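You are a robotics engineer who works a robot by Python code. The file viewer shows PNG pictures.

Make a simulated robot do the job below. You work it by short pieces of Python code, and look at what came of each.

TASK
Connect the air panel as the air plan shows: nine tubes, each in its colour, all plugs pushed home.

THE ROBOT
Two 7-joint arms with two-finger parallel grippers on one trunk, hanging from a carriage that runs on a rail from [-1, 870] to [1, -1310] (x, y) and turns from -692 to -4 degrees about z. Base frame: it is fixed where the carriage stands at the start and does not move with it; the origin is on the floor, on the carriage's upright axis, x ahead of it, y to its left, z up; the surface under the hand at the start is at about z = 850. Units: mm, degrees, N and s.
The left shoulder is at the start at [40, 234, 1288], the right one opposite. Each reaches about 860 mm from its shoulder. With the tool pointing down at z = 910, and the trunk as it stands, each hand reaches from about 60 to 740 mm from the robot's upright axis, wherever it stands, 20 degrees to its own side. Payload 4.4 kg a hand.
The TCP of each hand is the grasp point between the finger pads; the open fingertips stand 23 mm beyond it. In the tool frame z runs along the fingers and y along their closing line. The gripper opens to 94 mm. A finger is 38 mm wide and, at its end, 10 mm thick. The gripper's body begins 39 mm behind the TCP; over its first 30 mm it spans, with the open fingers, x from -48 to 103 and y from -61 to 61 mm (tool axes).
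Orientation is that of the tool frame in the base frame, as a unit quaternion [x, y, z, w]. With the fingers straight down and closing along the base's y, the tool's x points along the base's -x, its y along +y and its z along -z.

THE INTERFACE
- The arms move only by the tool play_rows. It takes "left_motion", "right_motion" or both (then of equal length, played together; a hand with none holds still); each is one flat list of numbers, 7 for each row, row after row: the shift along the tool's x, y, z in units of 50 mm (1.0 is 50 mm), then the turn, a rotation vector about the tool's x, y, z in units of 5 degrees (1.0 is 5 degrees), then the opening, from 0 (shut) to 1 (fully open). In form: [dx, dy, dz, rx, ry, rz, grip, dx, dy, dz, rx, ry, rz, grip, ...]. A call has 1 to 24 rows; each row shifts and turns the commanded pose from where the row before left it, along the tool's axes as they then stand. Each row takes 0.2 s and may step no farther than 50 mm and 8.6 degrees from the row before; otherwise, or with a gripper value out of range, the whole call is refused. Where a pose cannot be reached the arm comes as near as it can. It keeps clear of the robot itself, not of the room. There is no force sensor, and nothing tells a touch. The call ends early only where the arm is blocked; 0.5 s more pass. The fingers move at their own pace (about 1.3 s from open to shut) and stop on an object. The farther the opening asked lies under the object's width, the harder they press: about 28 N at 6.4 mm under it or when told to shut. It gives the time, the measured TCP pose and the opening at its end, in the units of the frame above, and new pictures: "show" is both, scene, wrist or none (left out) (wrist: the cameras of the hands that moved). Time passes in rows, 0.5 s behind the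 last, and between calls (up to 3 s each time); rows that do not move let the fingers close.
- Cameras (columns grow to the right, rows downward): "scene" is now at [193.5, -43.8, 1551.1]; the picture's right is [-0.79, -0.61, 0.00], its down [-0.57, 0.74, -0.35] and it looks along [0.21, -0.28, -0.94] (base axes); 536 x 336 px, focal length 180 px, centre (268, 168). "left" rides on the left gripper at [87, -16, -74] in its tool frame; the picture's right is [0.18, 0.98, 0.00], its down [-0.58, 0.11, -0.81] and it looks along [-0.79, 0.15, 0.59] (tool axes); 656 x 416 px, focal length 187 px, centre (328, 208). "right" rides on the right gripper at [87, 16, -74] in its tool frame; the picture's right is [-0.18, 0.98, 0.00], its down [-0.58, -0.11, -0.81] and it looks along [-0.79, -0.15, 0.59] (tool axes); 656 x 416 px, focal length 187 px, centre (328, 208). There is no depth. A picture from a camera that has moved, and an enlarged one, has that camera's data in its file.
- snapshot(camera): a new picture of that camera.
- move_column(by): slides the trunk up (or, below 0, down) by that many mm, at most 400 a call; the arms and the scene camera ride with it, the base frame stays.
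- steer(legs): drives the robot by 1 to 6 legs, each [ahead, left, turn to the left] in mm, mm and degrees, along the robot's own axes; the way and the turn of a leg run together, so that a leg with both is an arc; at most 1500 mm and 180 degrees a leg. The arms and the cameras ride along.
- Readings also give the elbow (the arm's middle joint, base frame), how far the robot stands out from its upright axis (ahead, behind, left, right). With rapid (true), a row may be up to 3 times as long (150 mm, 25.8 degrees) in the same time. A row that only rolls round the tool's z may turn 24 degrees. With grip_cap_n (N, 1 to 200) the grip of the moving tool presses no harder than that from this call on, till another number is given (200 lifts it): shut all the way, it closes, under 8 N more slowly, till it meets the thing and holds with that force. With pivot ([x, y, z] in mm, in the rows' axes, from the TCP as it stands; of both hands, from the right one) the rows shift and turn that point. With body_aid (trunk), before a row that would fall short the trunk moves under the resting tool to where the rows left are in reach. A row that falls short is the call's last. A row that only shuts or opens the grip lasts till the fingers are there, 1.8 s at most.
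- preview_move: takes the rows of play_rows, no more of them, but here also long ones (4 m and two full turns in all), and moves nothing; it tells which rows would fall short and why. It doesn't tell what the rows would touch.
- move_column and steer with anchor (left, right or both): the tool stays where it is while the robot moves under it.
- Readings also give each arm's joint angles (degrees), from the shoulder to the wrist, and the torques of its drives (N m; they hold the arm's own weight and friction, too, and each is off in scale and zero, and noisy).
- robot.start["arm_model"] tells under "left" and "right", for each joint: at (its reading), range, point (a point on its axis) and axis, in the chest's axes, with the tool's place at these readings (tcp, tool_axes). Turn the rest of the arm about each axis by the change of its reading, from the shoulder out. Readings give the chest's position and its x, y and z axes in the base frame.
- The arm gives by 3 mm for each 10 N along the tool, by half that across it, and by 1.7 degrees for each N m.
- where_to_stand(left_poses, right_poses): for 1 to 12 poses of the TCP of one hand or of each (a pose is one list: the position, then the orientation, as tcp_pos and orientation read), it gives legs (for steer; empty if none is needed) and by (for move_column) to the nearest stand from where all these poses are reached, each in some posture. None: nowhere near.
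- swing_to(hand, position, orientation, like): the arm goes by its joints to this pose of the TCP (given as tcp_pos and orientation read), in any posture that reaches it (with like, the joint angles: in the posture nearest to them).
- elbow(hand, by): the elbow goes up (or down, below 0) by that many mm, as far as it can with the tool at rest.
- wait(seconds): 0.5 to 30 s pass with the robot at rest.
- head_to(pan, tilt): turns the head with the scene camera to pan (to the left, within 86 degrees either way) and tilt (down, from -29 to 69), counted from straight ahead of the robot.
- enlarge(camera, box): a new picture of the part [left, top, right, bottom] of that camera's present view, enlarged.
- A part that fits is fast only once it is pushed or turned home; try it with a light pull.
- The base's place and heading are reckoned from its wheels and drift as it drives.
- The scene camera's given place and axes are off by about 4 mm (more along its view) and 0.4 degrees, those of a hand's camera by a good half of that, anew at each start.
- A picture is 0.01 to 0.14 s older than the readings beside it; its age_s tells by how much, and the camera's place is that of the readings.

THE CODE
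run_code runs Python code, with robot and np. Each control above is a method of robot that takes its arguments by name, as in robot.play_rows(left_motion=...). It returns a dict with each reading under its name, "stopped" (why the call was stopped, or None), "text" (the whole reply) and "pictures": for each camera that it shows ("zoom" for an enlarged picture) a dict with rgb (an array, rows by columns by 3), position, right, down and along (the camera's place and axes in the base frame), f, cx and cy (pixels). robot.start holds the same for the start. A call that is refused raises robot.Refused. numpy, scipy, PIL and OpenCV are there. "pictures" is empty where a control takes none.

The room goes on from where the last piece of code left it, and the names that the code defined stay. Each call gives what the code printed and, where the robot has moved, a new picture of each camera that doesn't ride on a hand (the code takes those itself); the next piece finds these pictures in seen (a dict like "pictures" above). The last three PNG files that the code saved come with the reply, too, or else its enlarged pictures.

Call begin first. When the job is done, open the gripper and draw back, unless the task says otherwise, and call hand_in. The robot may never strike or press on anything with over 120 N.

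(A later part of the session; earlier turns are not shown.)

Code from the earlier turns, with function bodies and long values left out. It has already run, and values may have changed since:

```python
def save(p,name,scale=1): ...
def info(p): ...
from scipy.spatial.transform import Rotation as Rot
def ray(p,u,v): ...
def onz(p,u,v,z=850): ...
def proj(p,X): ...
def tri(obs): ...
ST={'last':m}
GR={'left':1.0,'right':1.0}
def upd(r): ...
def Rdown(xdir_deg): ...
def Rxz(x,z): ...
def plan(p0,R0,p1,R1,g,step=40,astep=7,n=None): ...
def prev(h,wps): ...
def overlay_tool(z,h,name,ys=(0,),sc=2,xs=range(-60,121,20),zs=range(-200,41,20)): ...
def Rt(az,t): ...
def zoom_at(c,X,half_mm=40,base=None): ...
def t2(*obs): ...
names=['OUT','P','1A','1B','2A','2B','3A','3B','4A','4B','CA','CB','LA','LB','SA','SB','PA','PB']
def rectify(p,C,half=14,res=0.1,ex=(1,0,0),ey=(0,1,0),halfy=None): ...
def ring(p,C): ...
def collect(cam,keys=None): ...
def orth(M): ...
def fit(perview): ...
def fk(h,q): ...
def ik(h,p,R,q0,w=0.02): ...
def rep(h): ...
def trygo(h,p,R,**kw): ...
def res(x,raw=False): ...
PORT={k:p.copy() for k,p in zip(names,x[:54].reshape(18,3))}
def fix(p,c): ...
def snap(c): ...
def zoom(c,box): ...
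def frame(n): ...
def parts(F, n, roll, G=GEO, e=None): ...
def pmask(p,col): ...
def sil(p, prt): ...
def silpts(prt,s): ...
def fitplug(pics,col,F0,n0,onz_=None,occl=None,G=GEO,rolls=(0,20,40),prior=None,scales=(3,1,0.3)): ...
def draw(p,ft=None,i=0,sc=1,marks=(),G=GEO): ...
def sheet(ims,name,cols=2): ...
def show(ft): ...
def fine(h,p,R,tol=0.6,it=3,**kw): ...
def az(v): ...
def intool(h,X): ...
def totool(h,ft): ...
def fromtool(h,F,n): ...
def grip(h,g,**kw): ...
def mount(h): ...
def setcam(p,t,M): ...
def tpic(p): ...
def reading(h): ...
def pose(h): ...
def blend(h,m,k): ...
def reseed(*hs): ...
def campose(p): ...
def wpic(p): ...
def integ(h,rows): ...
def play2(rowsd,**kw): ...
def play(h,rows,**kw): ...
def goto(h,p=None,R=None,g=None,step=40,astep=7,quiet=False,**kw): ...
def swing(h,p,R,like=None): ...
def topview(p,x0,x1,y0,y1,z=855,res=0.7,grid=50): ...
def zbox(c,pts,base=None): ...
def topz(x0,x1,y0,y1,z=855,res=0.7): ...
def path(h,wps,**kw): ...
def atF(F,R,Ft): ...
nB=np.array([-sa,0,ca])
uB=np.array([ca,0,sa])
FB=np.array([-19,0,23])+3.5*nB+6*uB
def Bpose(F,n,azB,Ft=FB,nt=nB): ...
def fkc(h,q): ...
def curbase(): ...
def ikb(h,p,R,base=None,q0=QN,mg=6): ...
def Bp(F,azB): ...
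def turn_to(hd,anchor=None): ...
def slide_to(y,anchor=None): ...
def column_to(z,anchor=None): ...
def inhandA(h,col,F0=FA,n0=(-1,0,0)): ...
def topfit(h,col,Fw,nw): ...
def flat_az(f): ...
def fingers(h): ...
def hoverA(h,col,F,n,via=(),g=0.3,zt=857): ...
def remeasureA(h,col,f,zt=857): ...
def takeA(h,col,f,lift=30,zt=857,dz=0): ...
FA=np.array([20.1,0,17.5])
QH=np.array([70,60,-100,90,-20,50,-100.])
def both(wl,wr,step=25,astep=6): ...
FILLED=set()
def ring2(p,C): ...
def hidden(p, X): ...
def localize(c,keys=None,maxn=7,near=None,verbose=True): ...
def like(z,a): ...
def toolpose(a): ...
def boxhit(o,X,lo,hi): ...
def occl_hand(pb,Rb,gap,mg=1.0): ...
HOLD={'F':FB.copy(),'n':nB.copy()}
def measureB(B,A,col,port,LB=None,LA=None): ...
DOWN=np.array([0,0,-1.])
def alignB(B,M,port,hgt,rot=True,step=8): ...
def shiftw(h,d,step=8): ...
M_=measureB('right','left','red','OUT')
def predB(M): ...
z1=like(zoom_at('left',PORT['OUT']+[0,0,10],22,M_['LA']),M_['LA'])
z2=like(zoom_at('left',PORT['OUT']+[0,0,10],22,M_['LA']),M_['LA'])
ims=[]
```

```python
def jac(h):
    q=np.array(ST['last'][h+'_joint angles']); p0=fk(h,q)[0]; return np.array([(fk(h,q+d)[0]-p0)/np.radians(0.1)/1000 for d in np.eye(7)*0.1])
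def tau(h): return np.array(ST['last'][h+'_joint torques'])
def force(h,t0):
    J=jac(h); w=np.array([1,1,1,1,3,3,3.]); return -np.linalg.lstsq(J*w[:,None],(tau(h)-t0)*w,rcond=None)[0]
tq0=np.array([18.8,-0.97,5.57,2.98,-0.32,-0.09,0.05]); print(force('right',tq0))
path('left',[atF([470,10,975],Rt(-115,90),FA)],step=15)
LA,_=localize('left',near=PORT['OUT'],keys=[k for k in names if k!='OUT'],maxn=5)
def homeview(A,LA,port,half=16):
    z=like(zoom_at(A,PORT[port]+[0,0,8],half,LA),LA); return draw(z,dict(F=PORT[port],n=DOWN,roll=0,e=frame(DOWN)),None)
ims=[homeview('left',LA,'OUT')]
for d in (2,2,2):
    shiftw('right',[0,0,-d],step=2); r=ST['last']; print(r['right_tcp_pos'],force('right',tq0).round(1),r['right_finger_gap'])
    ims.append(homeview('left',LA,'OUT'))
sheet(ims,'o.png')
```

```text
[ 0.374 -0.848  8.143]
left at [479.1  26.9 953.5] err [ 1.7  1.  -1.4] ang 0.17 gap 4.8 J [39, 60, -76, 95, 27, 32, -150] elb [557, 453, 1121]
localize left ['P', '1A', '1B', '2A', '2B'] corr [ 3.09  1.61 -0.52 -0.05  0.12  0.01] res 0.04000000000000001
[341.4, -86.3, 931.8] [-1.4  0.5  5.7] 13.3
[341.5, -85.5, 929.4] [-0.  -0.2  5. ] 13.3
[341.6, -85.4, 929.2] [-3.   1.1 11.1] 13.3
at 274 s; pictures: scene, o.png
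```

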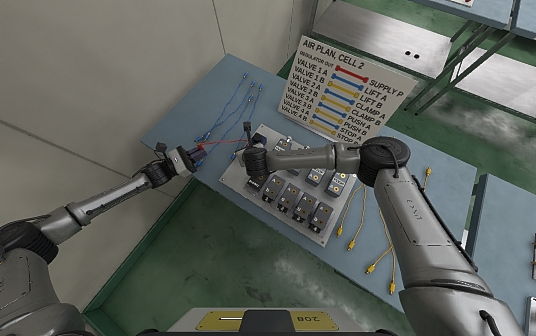

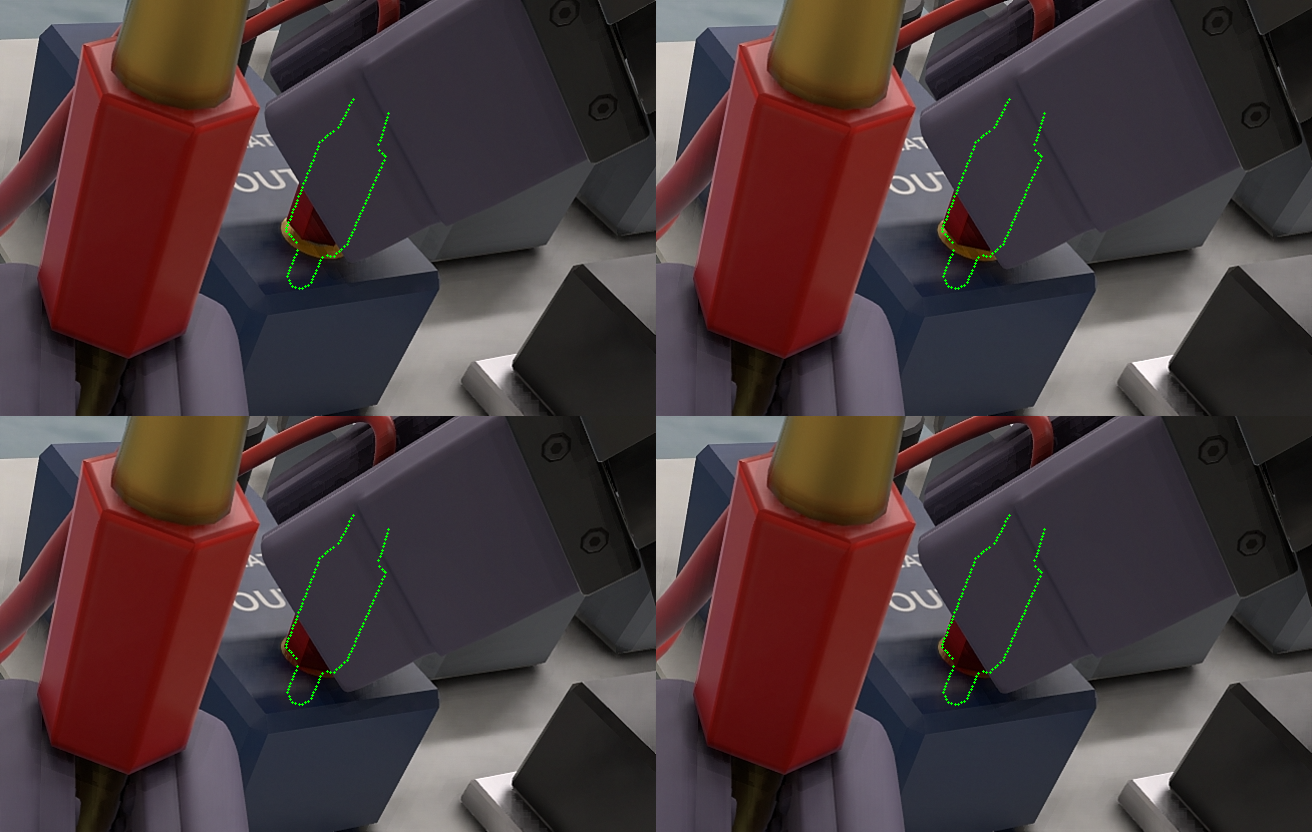

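```python
ims=[]
for d in (-2,6,3,2):
    shiftw('right',[0,0,d],step=2); r=ST['last']; print(d,r['right_tcp_pos'],force('right',tq0).round(1),r['right_finger_gap'])
    if d in(-2,2): ims.append(homeview('left',LA,'OUT'))
sheet(ims,'o.png')
```

```text
-2 [341.5, -85.3, 929.0] [-4.6  2.1 14.5] 13.4
6 [341.8, -86.2, 928.5] [ 2.7 -0.3 -1.4] 13.2
3 [341.9, -86.4, 928.6] [ 1.8 -0.9 -7.1] 13.4
2 [341.9, -86.4, 928.7] [  4.7  -1.4 -13.5] 13.2
at 276 s; pictures: scene, o.png
```

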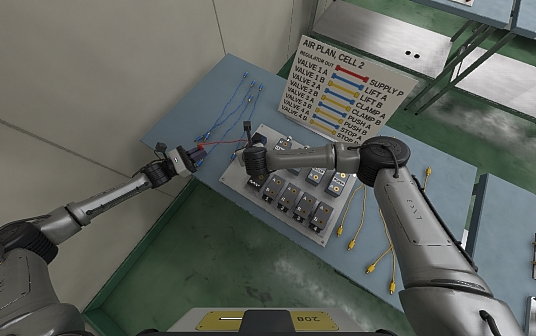

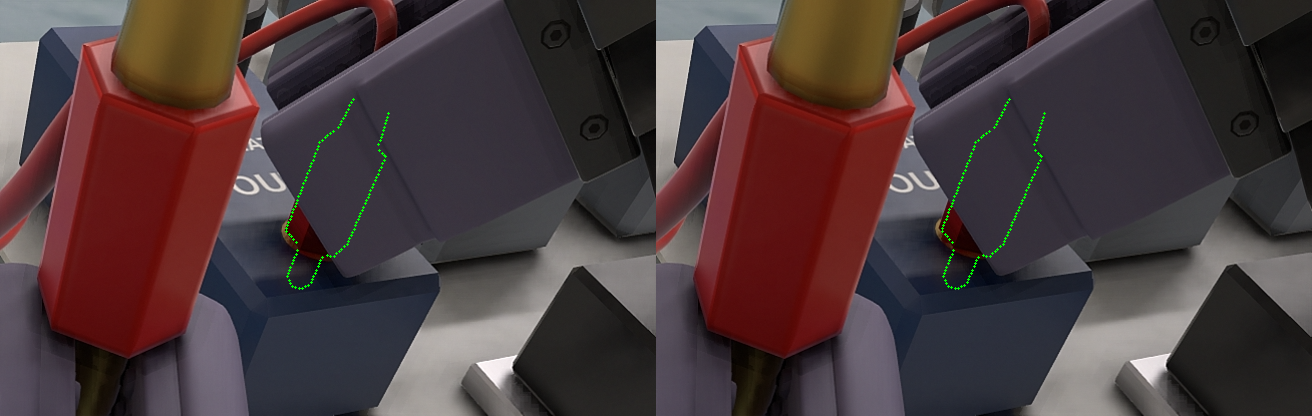

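```python
shiftw('right',[0,0,-4],step=2); print(force('right',tq0).round(1)); reseed('right')
grip('right',0.27)
def backoff(B,d=55,up=25):
    p,R=pose(B); u=R.apply(uB); u[2]=0; u/=np.linalg.norm(u)
    return path(B,[(p-u*35+[0,0,4],R),(p-u*d+[0,0,up],R)],step=15)
backoff('right'); FILLED.add('OUT')
im0=homeview('left',LA,'OUT',25)
path('right',[Bp([150,60,1060],-40)])
path('left',[atF([360,50,985],Rt(-135,90),FA),atF([235,70,980],Rt(-145,90),FA)],step=20)
sheet([im0,draw(snap('left')),draw(snap('right')),draw(zoom_at('scene',[290,0,950],130))],'o.png')
```

```text
[ 0.   0.6 -3.1]
right gap 25.1 None
right at [295.3 -52.4 951.7] err [-1.6  2.4 -2. ] ang 0.11 gap 25.1 J [69, 15, -102, 108, -156, 71, 84] elb [-61, -166, 1140]
NOT REACHABLE right right hand would fall short: row 1 (row 1: joint 4 at its end (1 is at the shoulder); short by 21.0 mm and 1.0 degrees; the last pose is in reach with the trunk moved by 100.0 mm; with body_aid the robot looks for a place from which the rows are in reach)
left at [248.4  81.2 958.7] err [-0.9  1.2 -1.2] ang 0.54 gap 4.8 J [44, 53, -92, 115, 8, 27, -146] elb [553, 415, 1102]
at 283 s; pictures: scene, o.png
```

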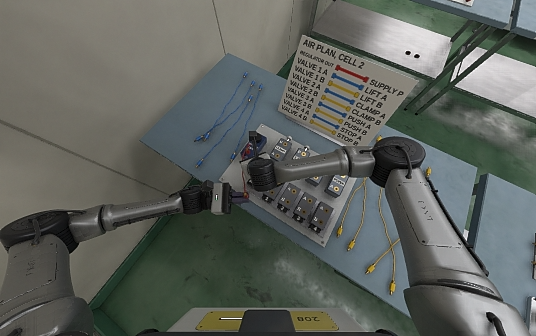

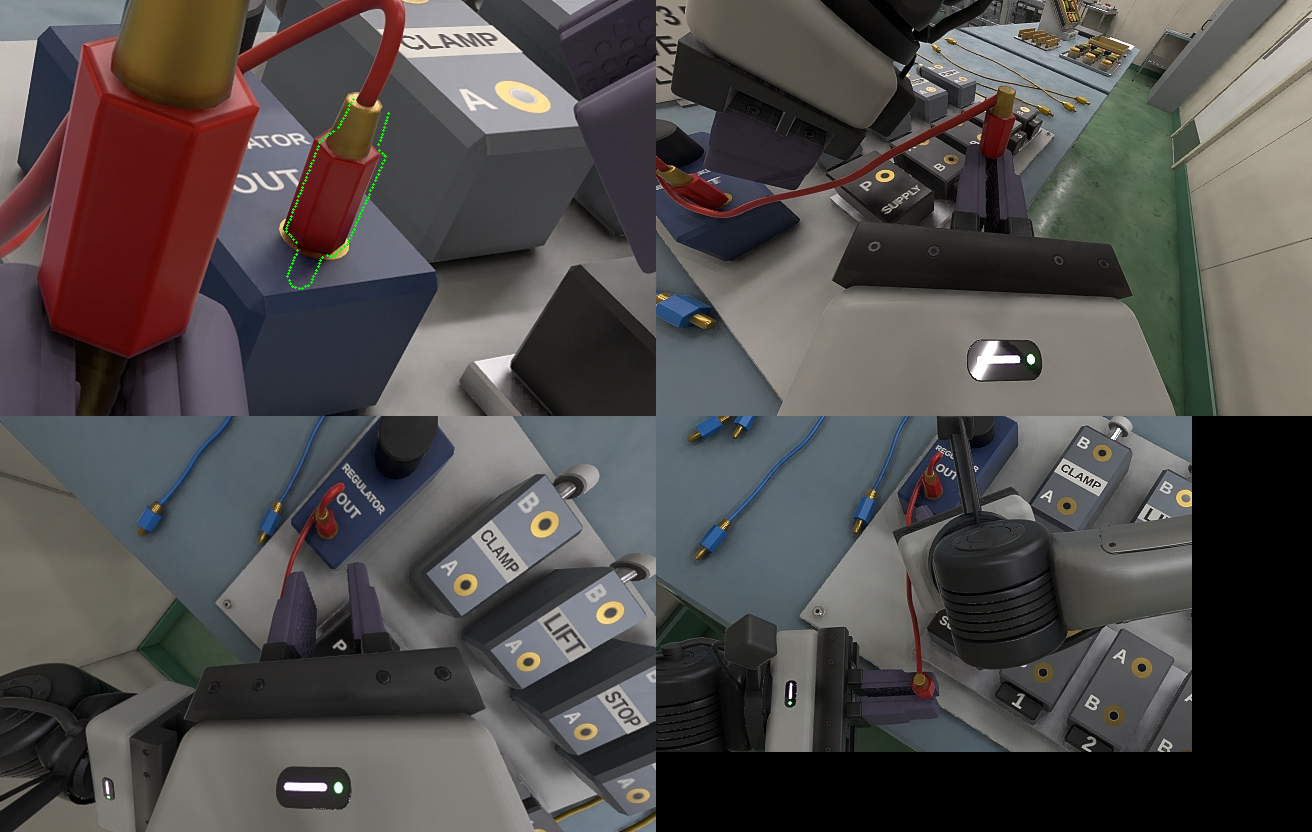

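```python
class Abort(Exception): pass
_path=path; _both=both
def path(h,wps,**kw):
    if not _path(h,wps,**kw): raise Abort('path '+h)
    return True
def both(wl,wr,**kw):
    if not _both(wl,wr,**kw): raise Abort('both')
    return True
p,R=pose('right')
path('right',[(p+[-10,-10,40],R),([200,-70,1060],Rt(-35,35))],step=20)
for base in [(400,-65,1286),(420,-70,1286)]:
    print(base)
    for F_ in ([235,70,980],[205,10,995]):
        pB,RB=Bp(F_,-40); print('  ',F_,*ikb('right',pB,RB,base,mg=4),*ikb('right',pB-RB.apply(uB)*60,RB,base,mg=4),' L',*ikb('left',*atF(F_,Rt(-145,90),FA),base,q0=QH,mg=4))
sheet([draw(snap('left')),draw(snap('right'))],'o.png')
```

```text
right at [ 200.2  -68.9 1059.2] err [ 0.2  1.1 -0.8] ang 0.34 gap 25.1 J [80, 30, -96, 129, -138, 79, 80] elb [-138, -208, 1218]
(400, -65, 1286)
   [235, 70, 980] [  71.   12.  -98.  120. -147.   86.   85.] 0.0 [ -93.  -74. 1159.] [  67.   14.  -99.  130. -151.   94.   90.] 0.0 [-107.  -69. 1138.]  L [  54.   51. -101.  108.   30.   29. -161.] 0.0 [ 561.  390. 1126.]
   [205, 10, 995] [  74.   22.  -96.  121. -143.   80.   80.] 0.0 [-149.  -94. 1185.] [  71.   25.  -97.  132. -147.   87.   84.] 0.0 [-172.  -92. 1170.]  L [  57.   42. -100.  104.   34.   25. -159.] 0.0 [ 542.  336. 1120.]
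(420, -70, 1286)
   [235, 70, 980] [  72.   10.  -97.  115. -145.   82.   80.] 0.0 [-116.  -41. 1164.] [  69.   12.  -98.  126. -149.   89.   84.] 0.0 [-136.  -39. 1146.]  L [  53.   54. -101.  109.   37.   30. -166.] 0.0 [ 567.  378. 1135.]
   [205, 10, 995] [  75.   18.  -96.  116. -141.   75.   74.] 0.0 [-167.  -59. 1189.] [  73.   22.  -97.  127. -145.   81.   79.] 0.0 [-195.  -57. 1176.]  L [  57.   46. -100.  104.   40.   26. -165.] 0.0 [ 547.  326. 1128.]
at 285 s; pictures: scene, o.png
```

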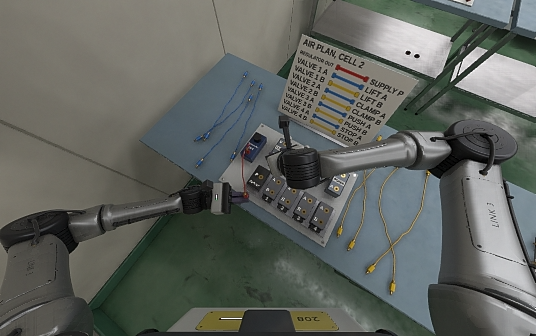

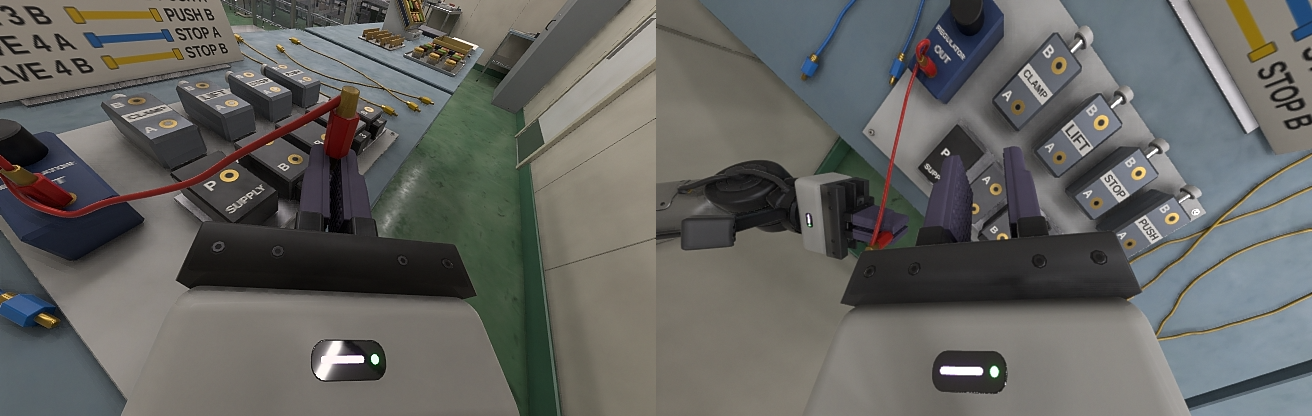

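```python
slide_to(400,'both'); turn_to(-65,'both')
path('left',[atF([225,40,990],Rt(-165,90),FA)],step=15)
def pregrasp(A,B,col,azB,via=(),g=0.3,back=60):
    fA,a=inhandA(A,col); Fw,nw=fromtool(A,fA['F'],fA['n'])
    pB,RB=Bpose(Fw,nw,azB); GR[B]=g
    path(B,list(via)+[(pB-RB.apply(uB)*back-nw*2,RB)],step=30)
    b=snap(B); blend(B,campose(b),0.3); b=wpic(zoom_at(B,Fw-nw*15,30,wpic(b)))
    f=fitplug([b],col,Fw,nw,prior=lambda F,n:np.r_[((F-Fw)@nw)*10,(n-nw)*300,(F-Fw)*0.1],occl=lambda p,X:(X-Fw)@nw>0.5); print('pregrasp',show(f),'shift',(f['F']-Fw).round(1))
    sheet([draw(snap(A)),draw(a,fA),draw(snap(B)),draw(b,f)],'o.png')
    return f
fH=pregrasp('left','right','red',-42,via=[([130,0,1090],Rt(-40,35))])
```

```text
slide [ 400.7  -58.1 1278.4] None [248.8, 81.3, 958.6] [201.0, -68.9, 1059.8]
turn [ 401.9  -64.9 1276.7] None [250.4, 79.8, 959.9] [201.8, -69.6, 1060.0]
left at [242.5  45.4 969.4] err [ 0.6  0.9 -0.5] ang 0.23 gap 4.8 J [60, 43, -100, 96, 1, 45, -128] elb [545, 333, 1126]
inhand A {'F': array([20.99,  0.13, 16.8 ]), 'n': array([-0.999,  0.   ,  0.042]), 'roll': 23.8, 'rms': 0.282, 'N': [92]}
right at [ 181.1   83.7 1027. ] err [ 0.9  0.2 -0.7] ang 0.15 gap 28.5 J [76, 15, -100, 130, -143, 92, 92] elb [-112, -87, 1182]
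pregrasp {'F': array([224.69,  40.11, 991.05]), 'n': array([-0.04 , -0.01 , -0.999]), 'roll': 6.9, 'rms': 0.226, 'N': [65]} shift [-1.3 -0.4  0.1]
at 293 s; pictures: scene, o.png
```

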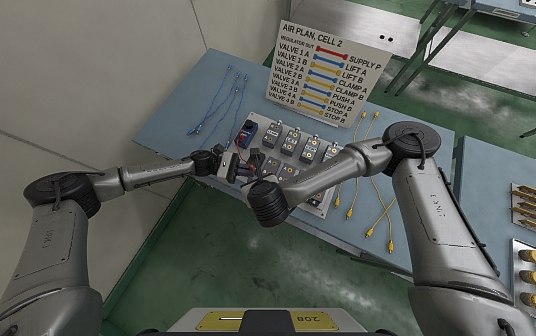

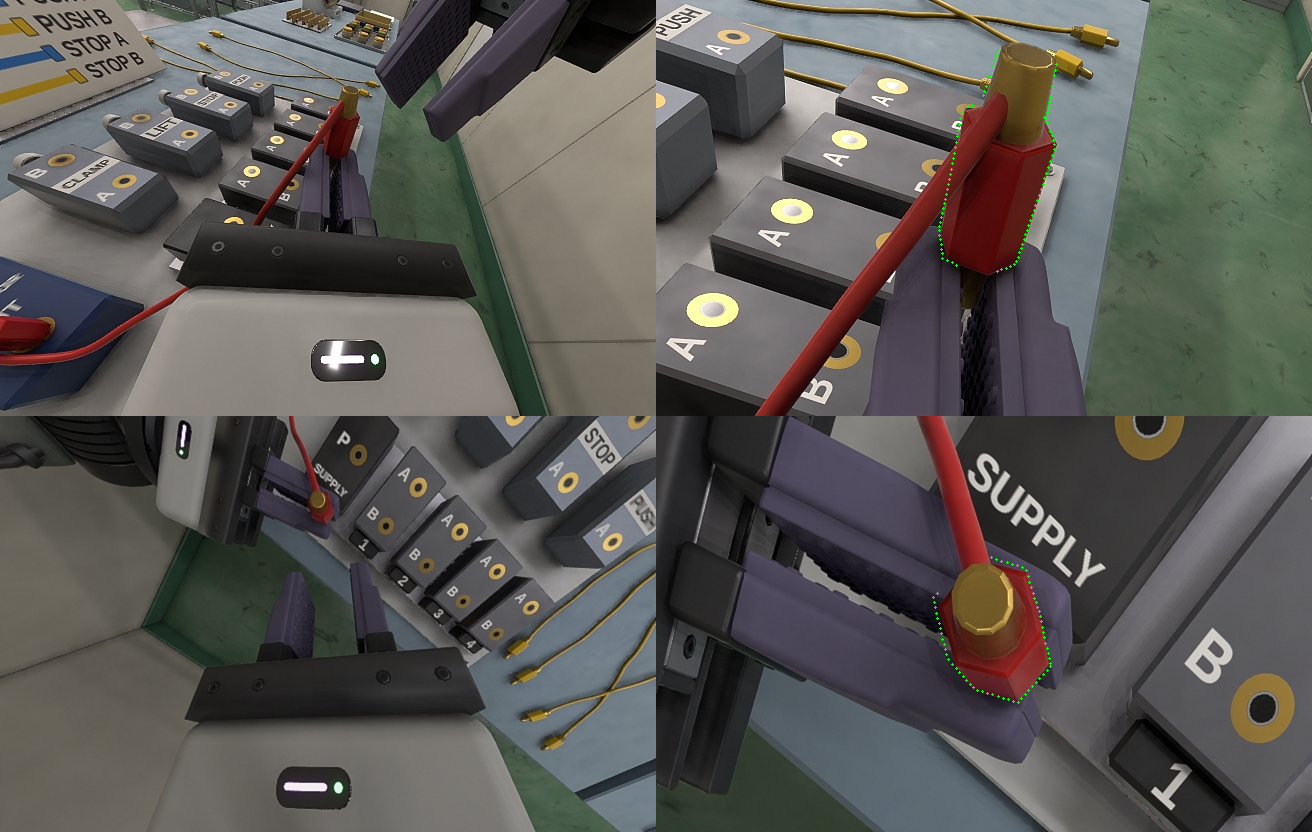

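```python
def handover(A,B,f,azB,dn=0.0):
    pB,RB=Bpose(f['F'],f['n'],azB); uW=RB.apply(uB); nW=RB.apply(nB)
    path(B,[(pB-uW*40-nW*2,RB),(pB-nW*2,RB),(pB+nW*dn,RB)],step=10)
    r=grip(B,0.0)
    im=draw(zoom_at(A,f['F']+[0,0,15],35))
    if not 12<r[B+'_finger_gap']<14.6:
        sheet([im,draw(zoom_at(B,f['F']+[0,0,15],30))],'o.png'); raise Abort('gap')
    grip(A,0.3); HOLD['F'],HOLD['n']=FB.copy(),nB.copy()
    pA,RA=pose(A); path(A,[(pA+[0,0,-4],RA),(pA-RA.apply([0,0,50])+[0,0,-4],RA)],step=15)
    return im
im=handover('left','right',fH,-42)
path('left',[atF([390,60,985],Rt(-150,90),FA)],step=25)
path('right',[Bp([240,0,960],-38),Bp(PORT['P']+[0,0,33],-35)],step=15)
path('left',[atF([365,55,975],Rt(-145,90),FA)],step=25)
M_=measureB('right','left','red','P')
sheet([im,draw(snap('left')),draw(snap('right')),draw(M_['za'],M_['f'],marks=[PORT['P']])],'o.png')
```

```text
right at [ 222.4   44.4 1024. ] err [-0.9  1.5 -0.3] ang 0.27 gap 28.5 J [77, 14, -98, 120, -140, 85, 86] elb [-100, -86, 1189]
right gap 13.9 None
left gap 27.7 None
left at [290.1  57.1 966. ] err [-0.5 -0.5 -0. ] ang 0.12 gap 27.7 J [60, 47, -100, 93, 1, 51, -128] elb [560, 354, 1136]
left at [406.1  67.4 964.9] err [ 0.9 -1.3  0. ] ang 0.16 gap 27.7 J [58, 57, -96, 89, 7, 54, -131] elb [579, 413, 1149]
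right at [243.5 -28.6 962.3] err [-1.2 -1.2 -0.1] ang 0.22 gap 13.8 J [74, 18, -101, 106, -143, 64, 72] elb [-128, -88, 1167]
left at [377.1  65.6 955. ] err [-2.2  0.6  0.1] ang 0.21 gap 27.7 J [53, 56, -93, 93, 11, 45, -137] elb [573, 422, 1136]
localize right ['1A', 'CA', 'LA', 'LB', 'SA'] corr [ 0.01 -0.11 -0.76 -0.02 -0.04  0.18] res 0.03
localize left ['P', '1A', '1B', 'CA', '2A'] corr [ 1.8   1.16 -1.14 -0.12  0.04  0.05] res 0.04000000000000001
plug {'F': array([248.35, -30.49, 925.47]), 'n': array([-0.062,  0.043, -0.997]), 'roll': 40.9, 'rms': 0.308, 'N': [61]}
 in tool [-16.4   0.   32.7] alpha 39.2  tip-port [-0.12 -0.44 16.34] F-port [ 0.69 -1.   29.3 ]
at 302 s; pictures: scene, o.png
```

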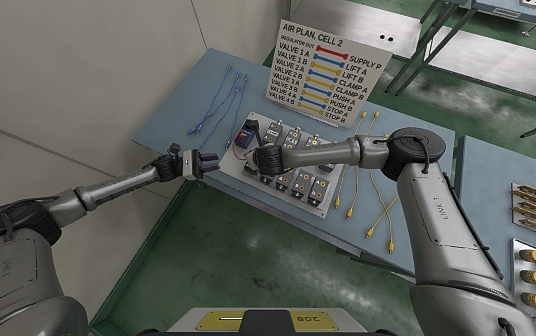

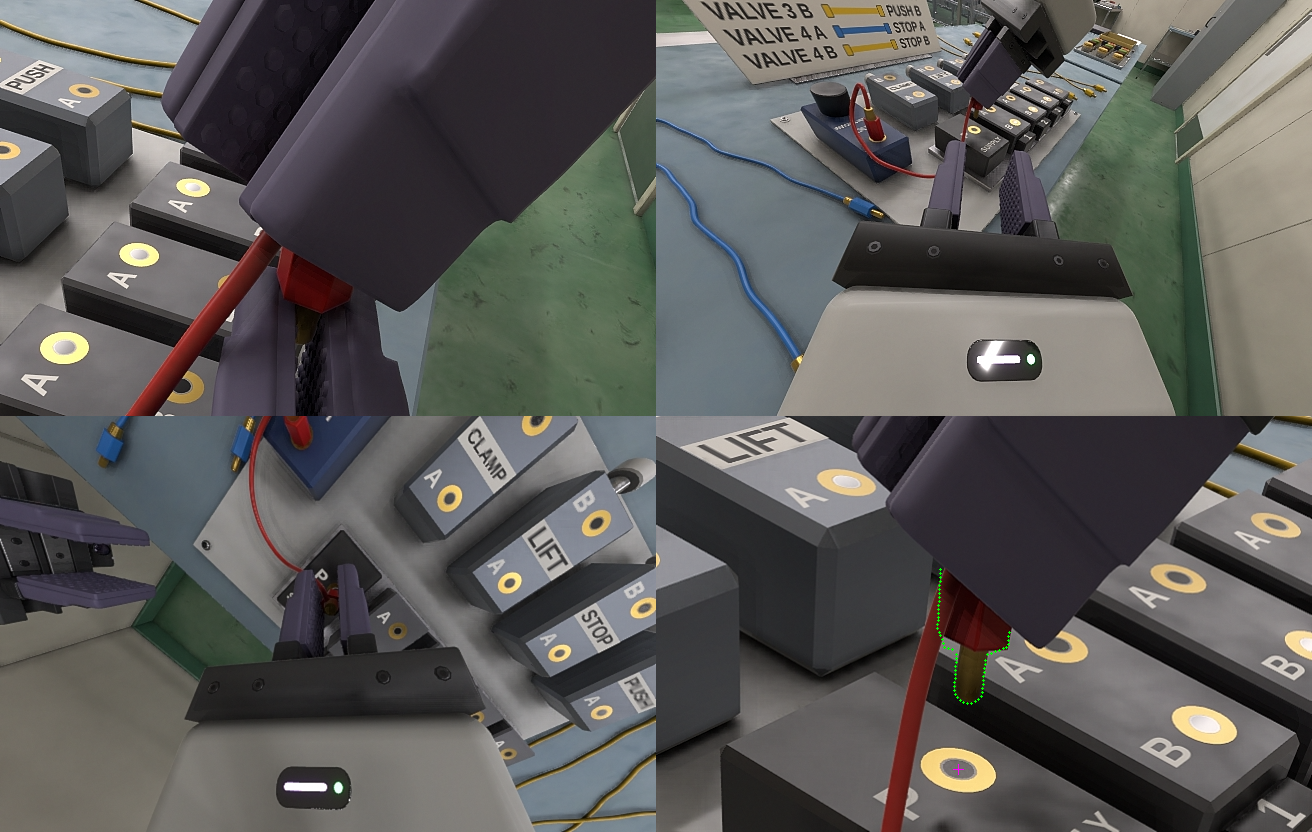

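```python
def enter(B,A,M,port):
    alignB(B,M,port,4)
    LB,ob=localize(B,near=PORT[port],maxn=5); M=dict(M); M['pb'],M['Rb']=toolpose(LB); predB(M); print('tip-port',(M['tip']-PORT[port]).round(2),'n',M['n'].round(3))
    alignB(B,M,port,2,rot=False)
    t0=tau(B); z0=reading(B)[0][2]
    vw=lambda:draw(like(zoom_at(A,PORT[port]+[0,0,10],18,M['LA']),M['LA']),marks=[PORT[port]])
    ims=[vw()]
    shiftw(B,[0,0,-4],step=2); t0=(t0+tau(B))/2 if force(B,t0)[2]<2.5 else t0
    shiftw(B,[0,0,-4],step=2); F=force(B,t0); print('after 8 mm: dz',round(reading(B)[0][2]-z0,1),'F',F.round(1))
    ims.append(vw())
    return dict(M=M,t0=t0,z0=z0,ims=ims,F=F)
def press(B,A,E,port,fmax=16,dmax=24):
    t0=E['t0']; tot=0; log=[]
    for d in [5,3,3]+[2]*8:
        shiftw(B,[0,0,-d],step=2); tot+=d; F=force(B,t0); log.append((tot,round(reading(B)[0][2]-E['z0'],1),round(F[2],1)))
        if F[2]>fmax or tot>=dmax: break
    print('press',[(a,float(b),float(c)) for a,b,c in log])
    E['ims'].append(homeview(A,E['M']['LA'],port))
    zb=reading(B)[0][2]; log=[]
    for d in [5,2,2,2]:
        shiftw(B,[0,0,d],step=2); F=force(B,t0); log.append((float(round(reading(B)[0][2]-zb,1)),float(round(F[2],1))))
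        if F[2]<-6: break
    print('pull',log); held=F[2]<-6
    E['ims'].append(homeview(A,E['M']['LA'],port))
    if held:
        shiftw(B,[0,0,F[2]*0.35],step=2); print('relaxed',force(B,t0).round(1))
    reseed(B); sheet(E['ims'][-4:],'o.png'); return held
E=enter('right','left',M_,'P')
if E['F'][2]<5: print(press('right','left',E,'P'))
else: sheet(E['ims'],'o.png')
```

```text
localize right ['1A', 'CA', 'LA', 'LB', 'SA'] corr [ 0.87  0.03 -0.74 -0.04 -0.07  0.06] res 0.03
tip-port [0.69 0.51 4.17] n [ 0.     0.003 -1.   ]
after 8 mm: dz -6.2 F [-0.9  0.3  4. ]
press [(5, -8.7, 7.9), (8, -10.9, 12.3), (11, -11.0, 15.8), (13, -15.0, 14.8), (15, -15.4, 17.6)]
pull [(-0.1, 4.9), (-0.1, -0.5), (0.0, -7.6)]
relaxed [ 0.9 -0.3  0. ]
True
at 312 s; pictures: scene, o.png
```

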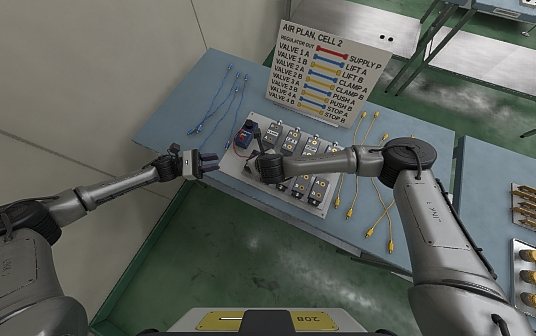

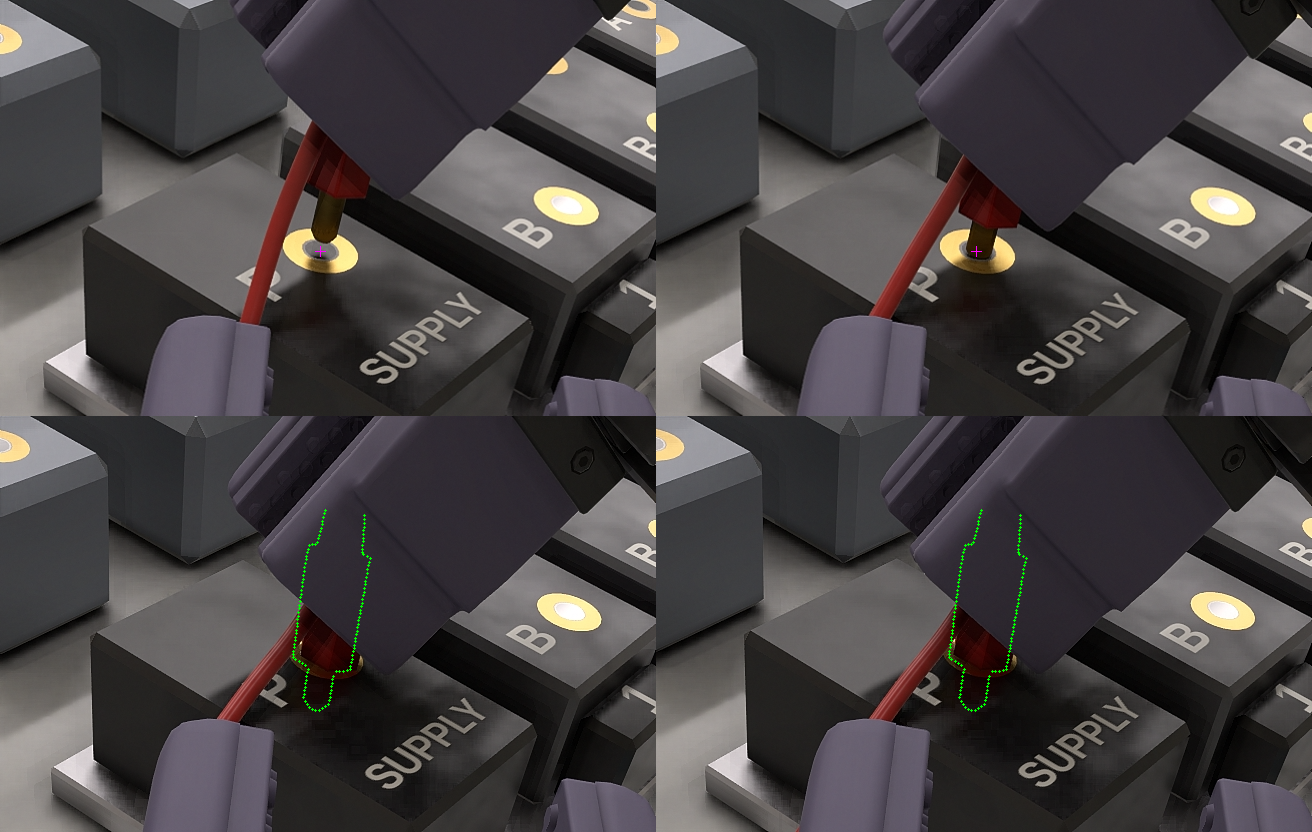

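```python
def release(B,A,E,port):
    grip(B,0.27); backoff(B); FILLED.add(port)
    return homeview(A,E['M']['LA'],port,25)
im=release('right','left',E,'P')
path('right',[([100,-40,1080],Rt(-35,30)),([-100,-100,1150],Rt(-35,10))])
im2=draw(snap('left'))
path('left',[([480,90,1040],Rt(-140,60)),([560,90,1060],Rt(-100,10))])
sheet([im,im2],'o.png'); sheet([topz(180,700,-520,110)],'o2.png')
```

```text
right gap 25.7 None
right at [195.9   6.4 956.1] err [-0.7  0.  -0.9] ang 0.0 gap 25.7 J [69, 24, -103, 118, -155, 69, 79] elb [-172, -89, 1148]
right at [ -99.3 -102.2 1149.1] err [ 0.7 -2.2 -0.9] ang 0.37 gap 25.7 J [97, 71, -93, 129, -90, 82, 28] elb [-444, -15, 1300]
left at [ 559.8   91.7 1059.2] err [-0.2  1.7 -0.8] ang 0.42 gap 27.7 J [105, 63, -121, 103, -87, 61, 3] elb [601, 428, 1317]
at 320 s; pictures: scene, o.png, o2.png
```

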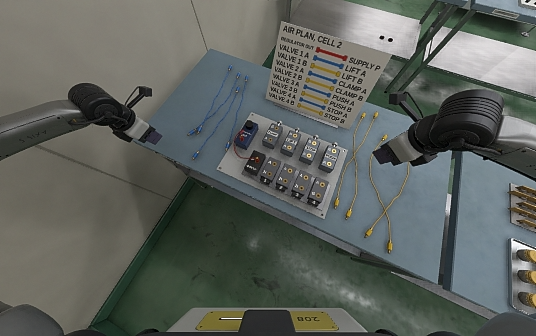

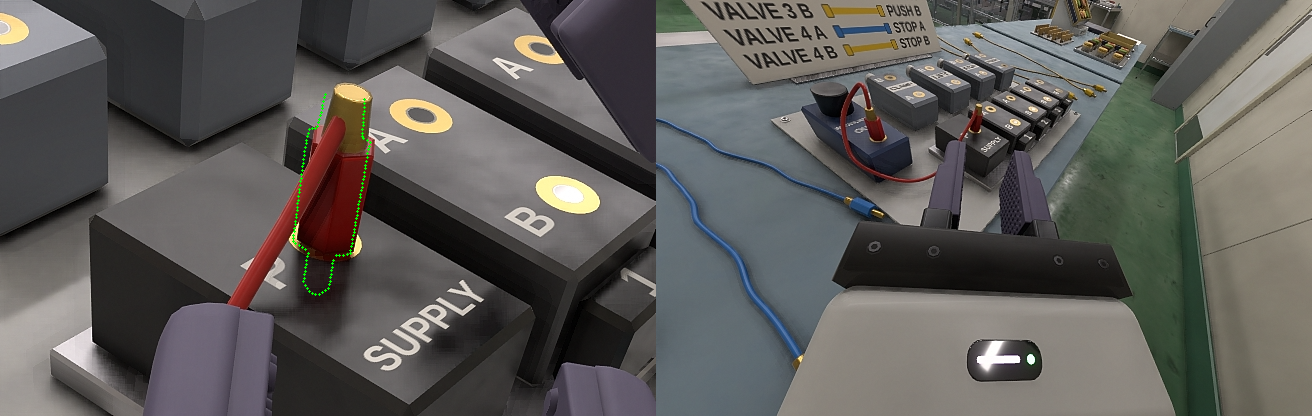

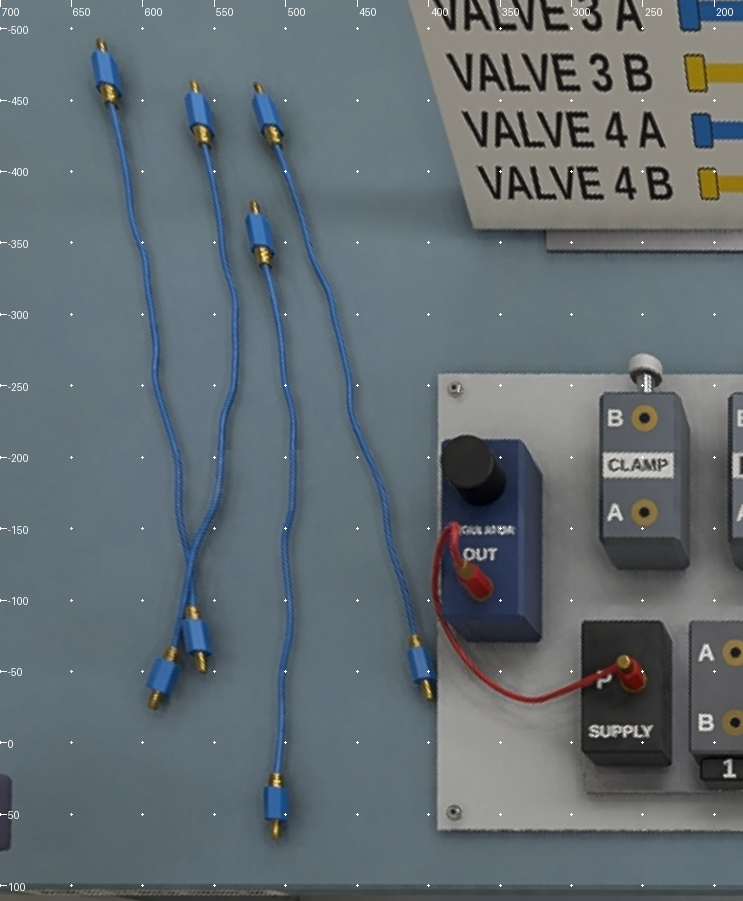

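```python
def base_to(y=None,hd=None,anchor=None):
    y0,h0,_=curbase()
    if y is not None and abs(y-y0)>4:
        if not slide_to(y,anchor): raise Abort('slide')
    if hd is not None and abs(hd-h0)>1:
        if not turn_to(hd,anchor): raise Abort('turn')
def scenefit(col,F,n):
    F=np.array([F[0],F[1],857.]); n=np.array([n[0],n[1],0.]); n/=np.linalg.norm(n)
    z=zoom_at('scene',F-9*n,40); f=fitplug([z],col,F,n,onz_=857,rolls=(30,)); print('scene',show(f)); return f,z
def pick(A,col,F,n,via=(),g=0.3):
    f,a=hoverA(A,col,F,n,via=via,g=g)
    if f['rms']>0.3 or np.linalg.norm(f['F']-F)>8:
        sheet([draw(snap(A)),draw(a,f)],'o.png'); raise Abort('hover fit')
    fA,a=takeA(A,col,f)
    sheet([draw(snap(A)),draw(a,fA if a.get('position')[2]<0 else None)],'o.png')
    if not 4<ST['last'][A+'_finger_gap']<6.5: raise Abort('no grip')
    return fA
base_to(280,None,'both')
f,z=scenefit('blue',[507,54],[0,1])
fA=pick('left','blue',f['F'],f['n'])
```

```text
slide [ 329.3  -64.9 1281.9] None [559.8, 91.3, 1059.2] [-100.1, -101.2, 1149.3]
scene {'F': array([506.26,  54.33, 857.01]), 'n': array([0.024, 1.   , 0.001]), 'roll': 21.4, 'rms': 0.241, 'N': [134]}
left at [505.   73.4 895.8] err [-1.8 -1.2 -0.5] ang 0.48 gap 27.7 J [86, 58, -123, 105, -103, 55, 25] elb [599, 323, 1250]
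hover {'F': array([506.02,  53.38, 856.93]), 'n': array([ 0.009,  1.   , -0.001]), 'roll': 40.6, 'rms': 0.19, 'N': [127]} shift [-0.2 -0.9 -0.1]
left at [505.9  74.2 883.5] err [-0.3  0.5  0.2] ang 0.37 gap 27.7 J [85, 57, -123, 104, -104, 54, 26] elb [597, 318, 1241]
remeasure {'F': array([506.11,  53.52, 856.93]), 'n': array([ 0.004,  1.   , -0.002]), 'roll': 40.0, 'rms': 0.189, 'N': [122]} shift [ 0.1  0.1 -0. ]
left at [505.3  75.2 874.1] err [-0.9  1.4 -0.2] ang 0.39 gap 27.7 J [83, 56, -123, 102, -104, 53, 26] elb [595, 317, 1239]
left gap 4.6 None
left at [506.   66.  904.8] err [-0.2  0.2  0.5] ang 0.53 gap 4.6 J [87, 57, -123, 104, -101, 56, 26] elb [594, 317, 1252]
inhand A {'F': array([20.2 ,  0.21, 18.18]), 'n': array([-1.   , -0.004,  0.   ]), 'roll': 32.7, 'rms': 0.182, 'N': [98]}
at 328 s; pictures: scene, o.png
```

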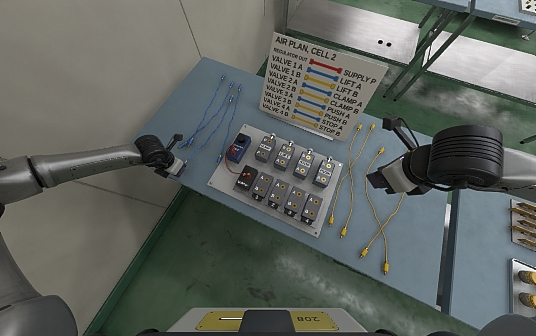

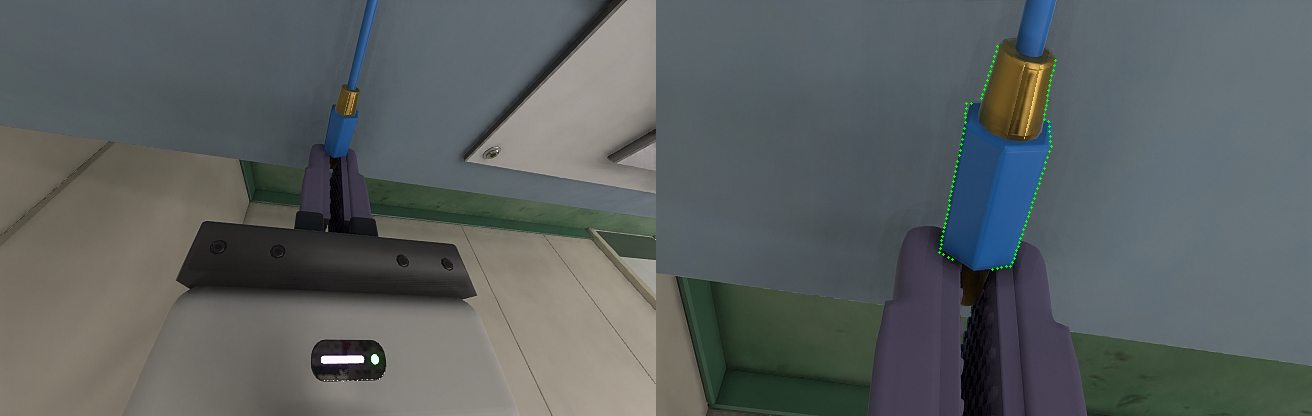

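```python
path('left',[atF([500,50,950],Rt(-105,25),FA),atF([470,50,980],Rt(-135,60),FA),atF([430,45,985],Rt(-165,90),FA)],step=20,astep=5)
path('right',[([50,-120,1130],Rt(-30,25))])
base_to(None,-54,'left')
fH=pregrasp('left','right','blue',-35,via=[([250,20,1090],Rt(-35,35))])
```

```text
left at [447.7  49.2 964.4] err [ 0.8 -0.3 -0.5] ang 0.18 gap 4.6 J [52, 58, -87, 80, -7, 76, -123] elb [576, 361, 1145]
right at [  51.7 -119.1 1128.6] err [ 1.7  0.9 -1.4] ang 0.31 gap 25.7 J [90, 50, -91, 133, -109, 72, 51] elb [-326, -159, 1283]
turn [ 329.5  -54.  1281.8] None [446.5, 50.0, 964.6] [135.7, -101.1, 1130.1]
inhand A {'F': array([20.77,  0.21, 17.77]), 'n': array([-1.   , -0.001,  0.025]), 'roll': 38.8, 'rms': 0.176, 'N': [95]}
right at [ 378.3   81.9 1020.6] err [-0.3 -0.3 -1.5] ang 0.23 gap 27.5 J [76, -2, -99, 102, -139, 85, 90] elb [85, -102, 1190]
pregrasp {'F': array([431.7 ,  45.39, 985.69]), 'n': array([-0.026, -0.007, -1.   ]), 'roll': 22.3, 'rms': 0.225, 'N': [66]} shift [ 1.9 -0.1 -0. ]
at 344 s; pictures: scene, o.png
```

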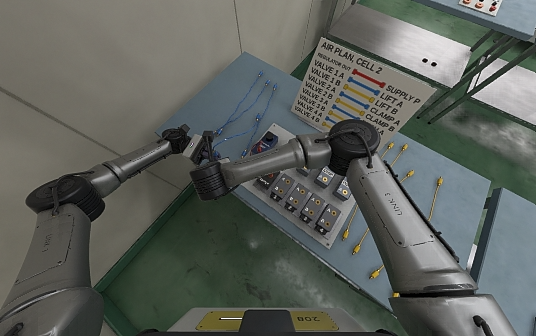

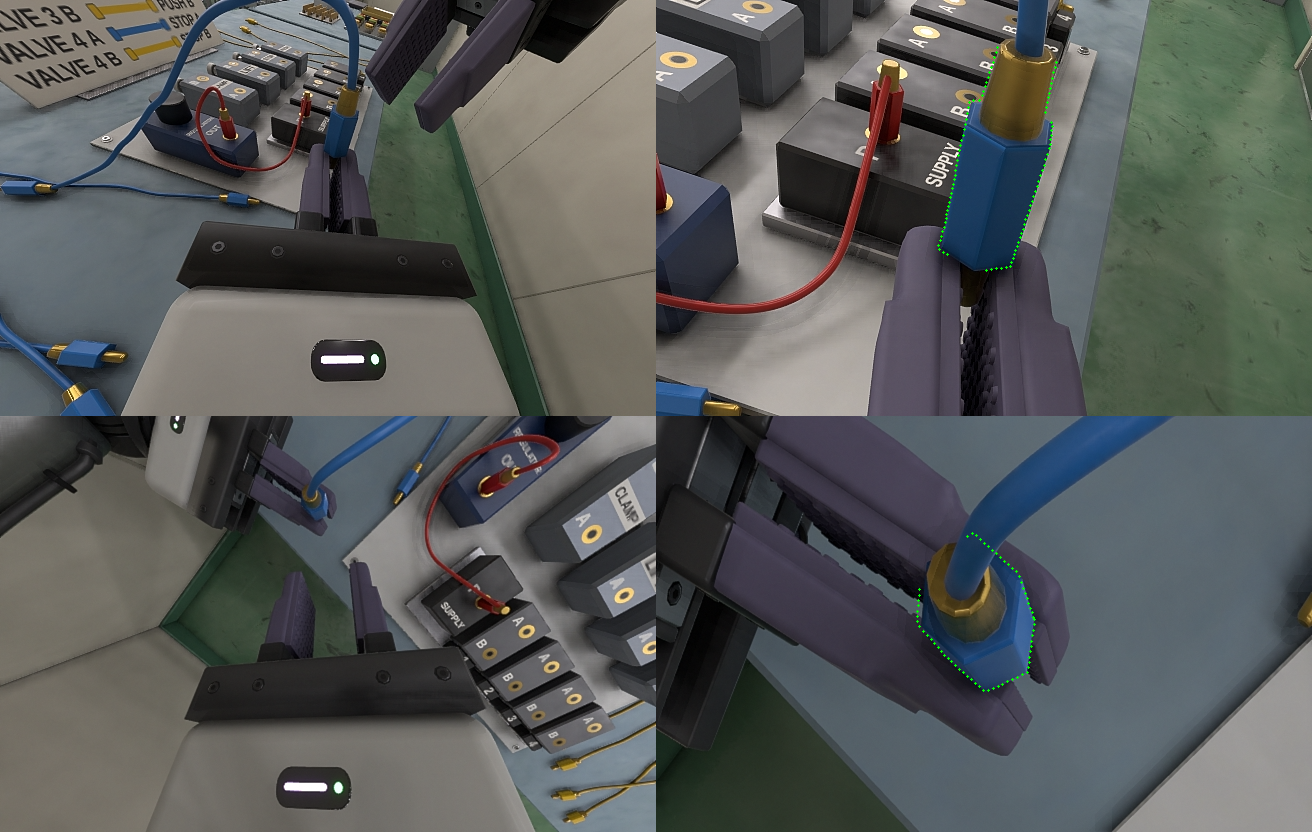

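```python
im=handover('left','right',fH,-35,dn=1.0)
im2=draw(zoom_at('left',fH['F']+[0,0,10],30))
path('left',[([600,60,1000],Rt(-165,60))],step=25)
path('right',[Bp([400,30,950],-35)],step=12)
sheet([im,im2,draw(snap('left')),topz(380,700,-330,20)],'o.png')
```

```text
right at [ 430.5   47.8 1019.1] err [0.9 0.1 1.1] ang 0.15 gap 27.5 J [76, -5, -96, 89, -136, 79, 81] elb [98, -97, 1190]
right gap 13.9 None
left gap 27.5 None
left at [495.9  62.6 961. ] err [ 0.6 -0.5  0.1] ang 0.15 gap 27.5 J [57, 43, -87, 61, -11, 90, -118] elb [548, 370, 1122]
left at [600.1  59.6 998.1] err [ 0.1 -0.4 -1.9] ang 0.24 gap 27.5 J [73, 44, -95, 53, -31, 89, -113] elb [570, 353, 1195]
right at [397.4  33.  983.3] err [0.4 0.9 0.1] ang 0.3 gap 13.9 J [73, 0, -99, 95, -142, 76, 85] elb [67, -115, 1171]
at 353 s; pictures: scene, o.png
```

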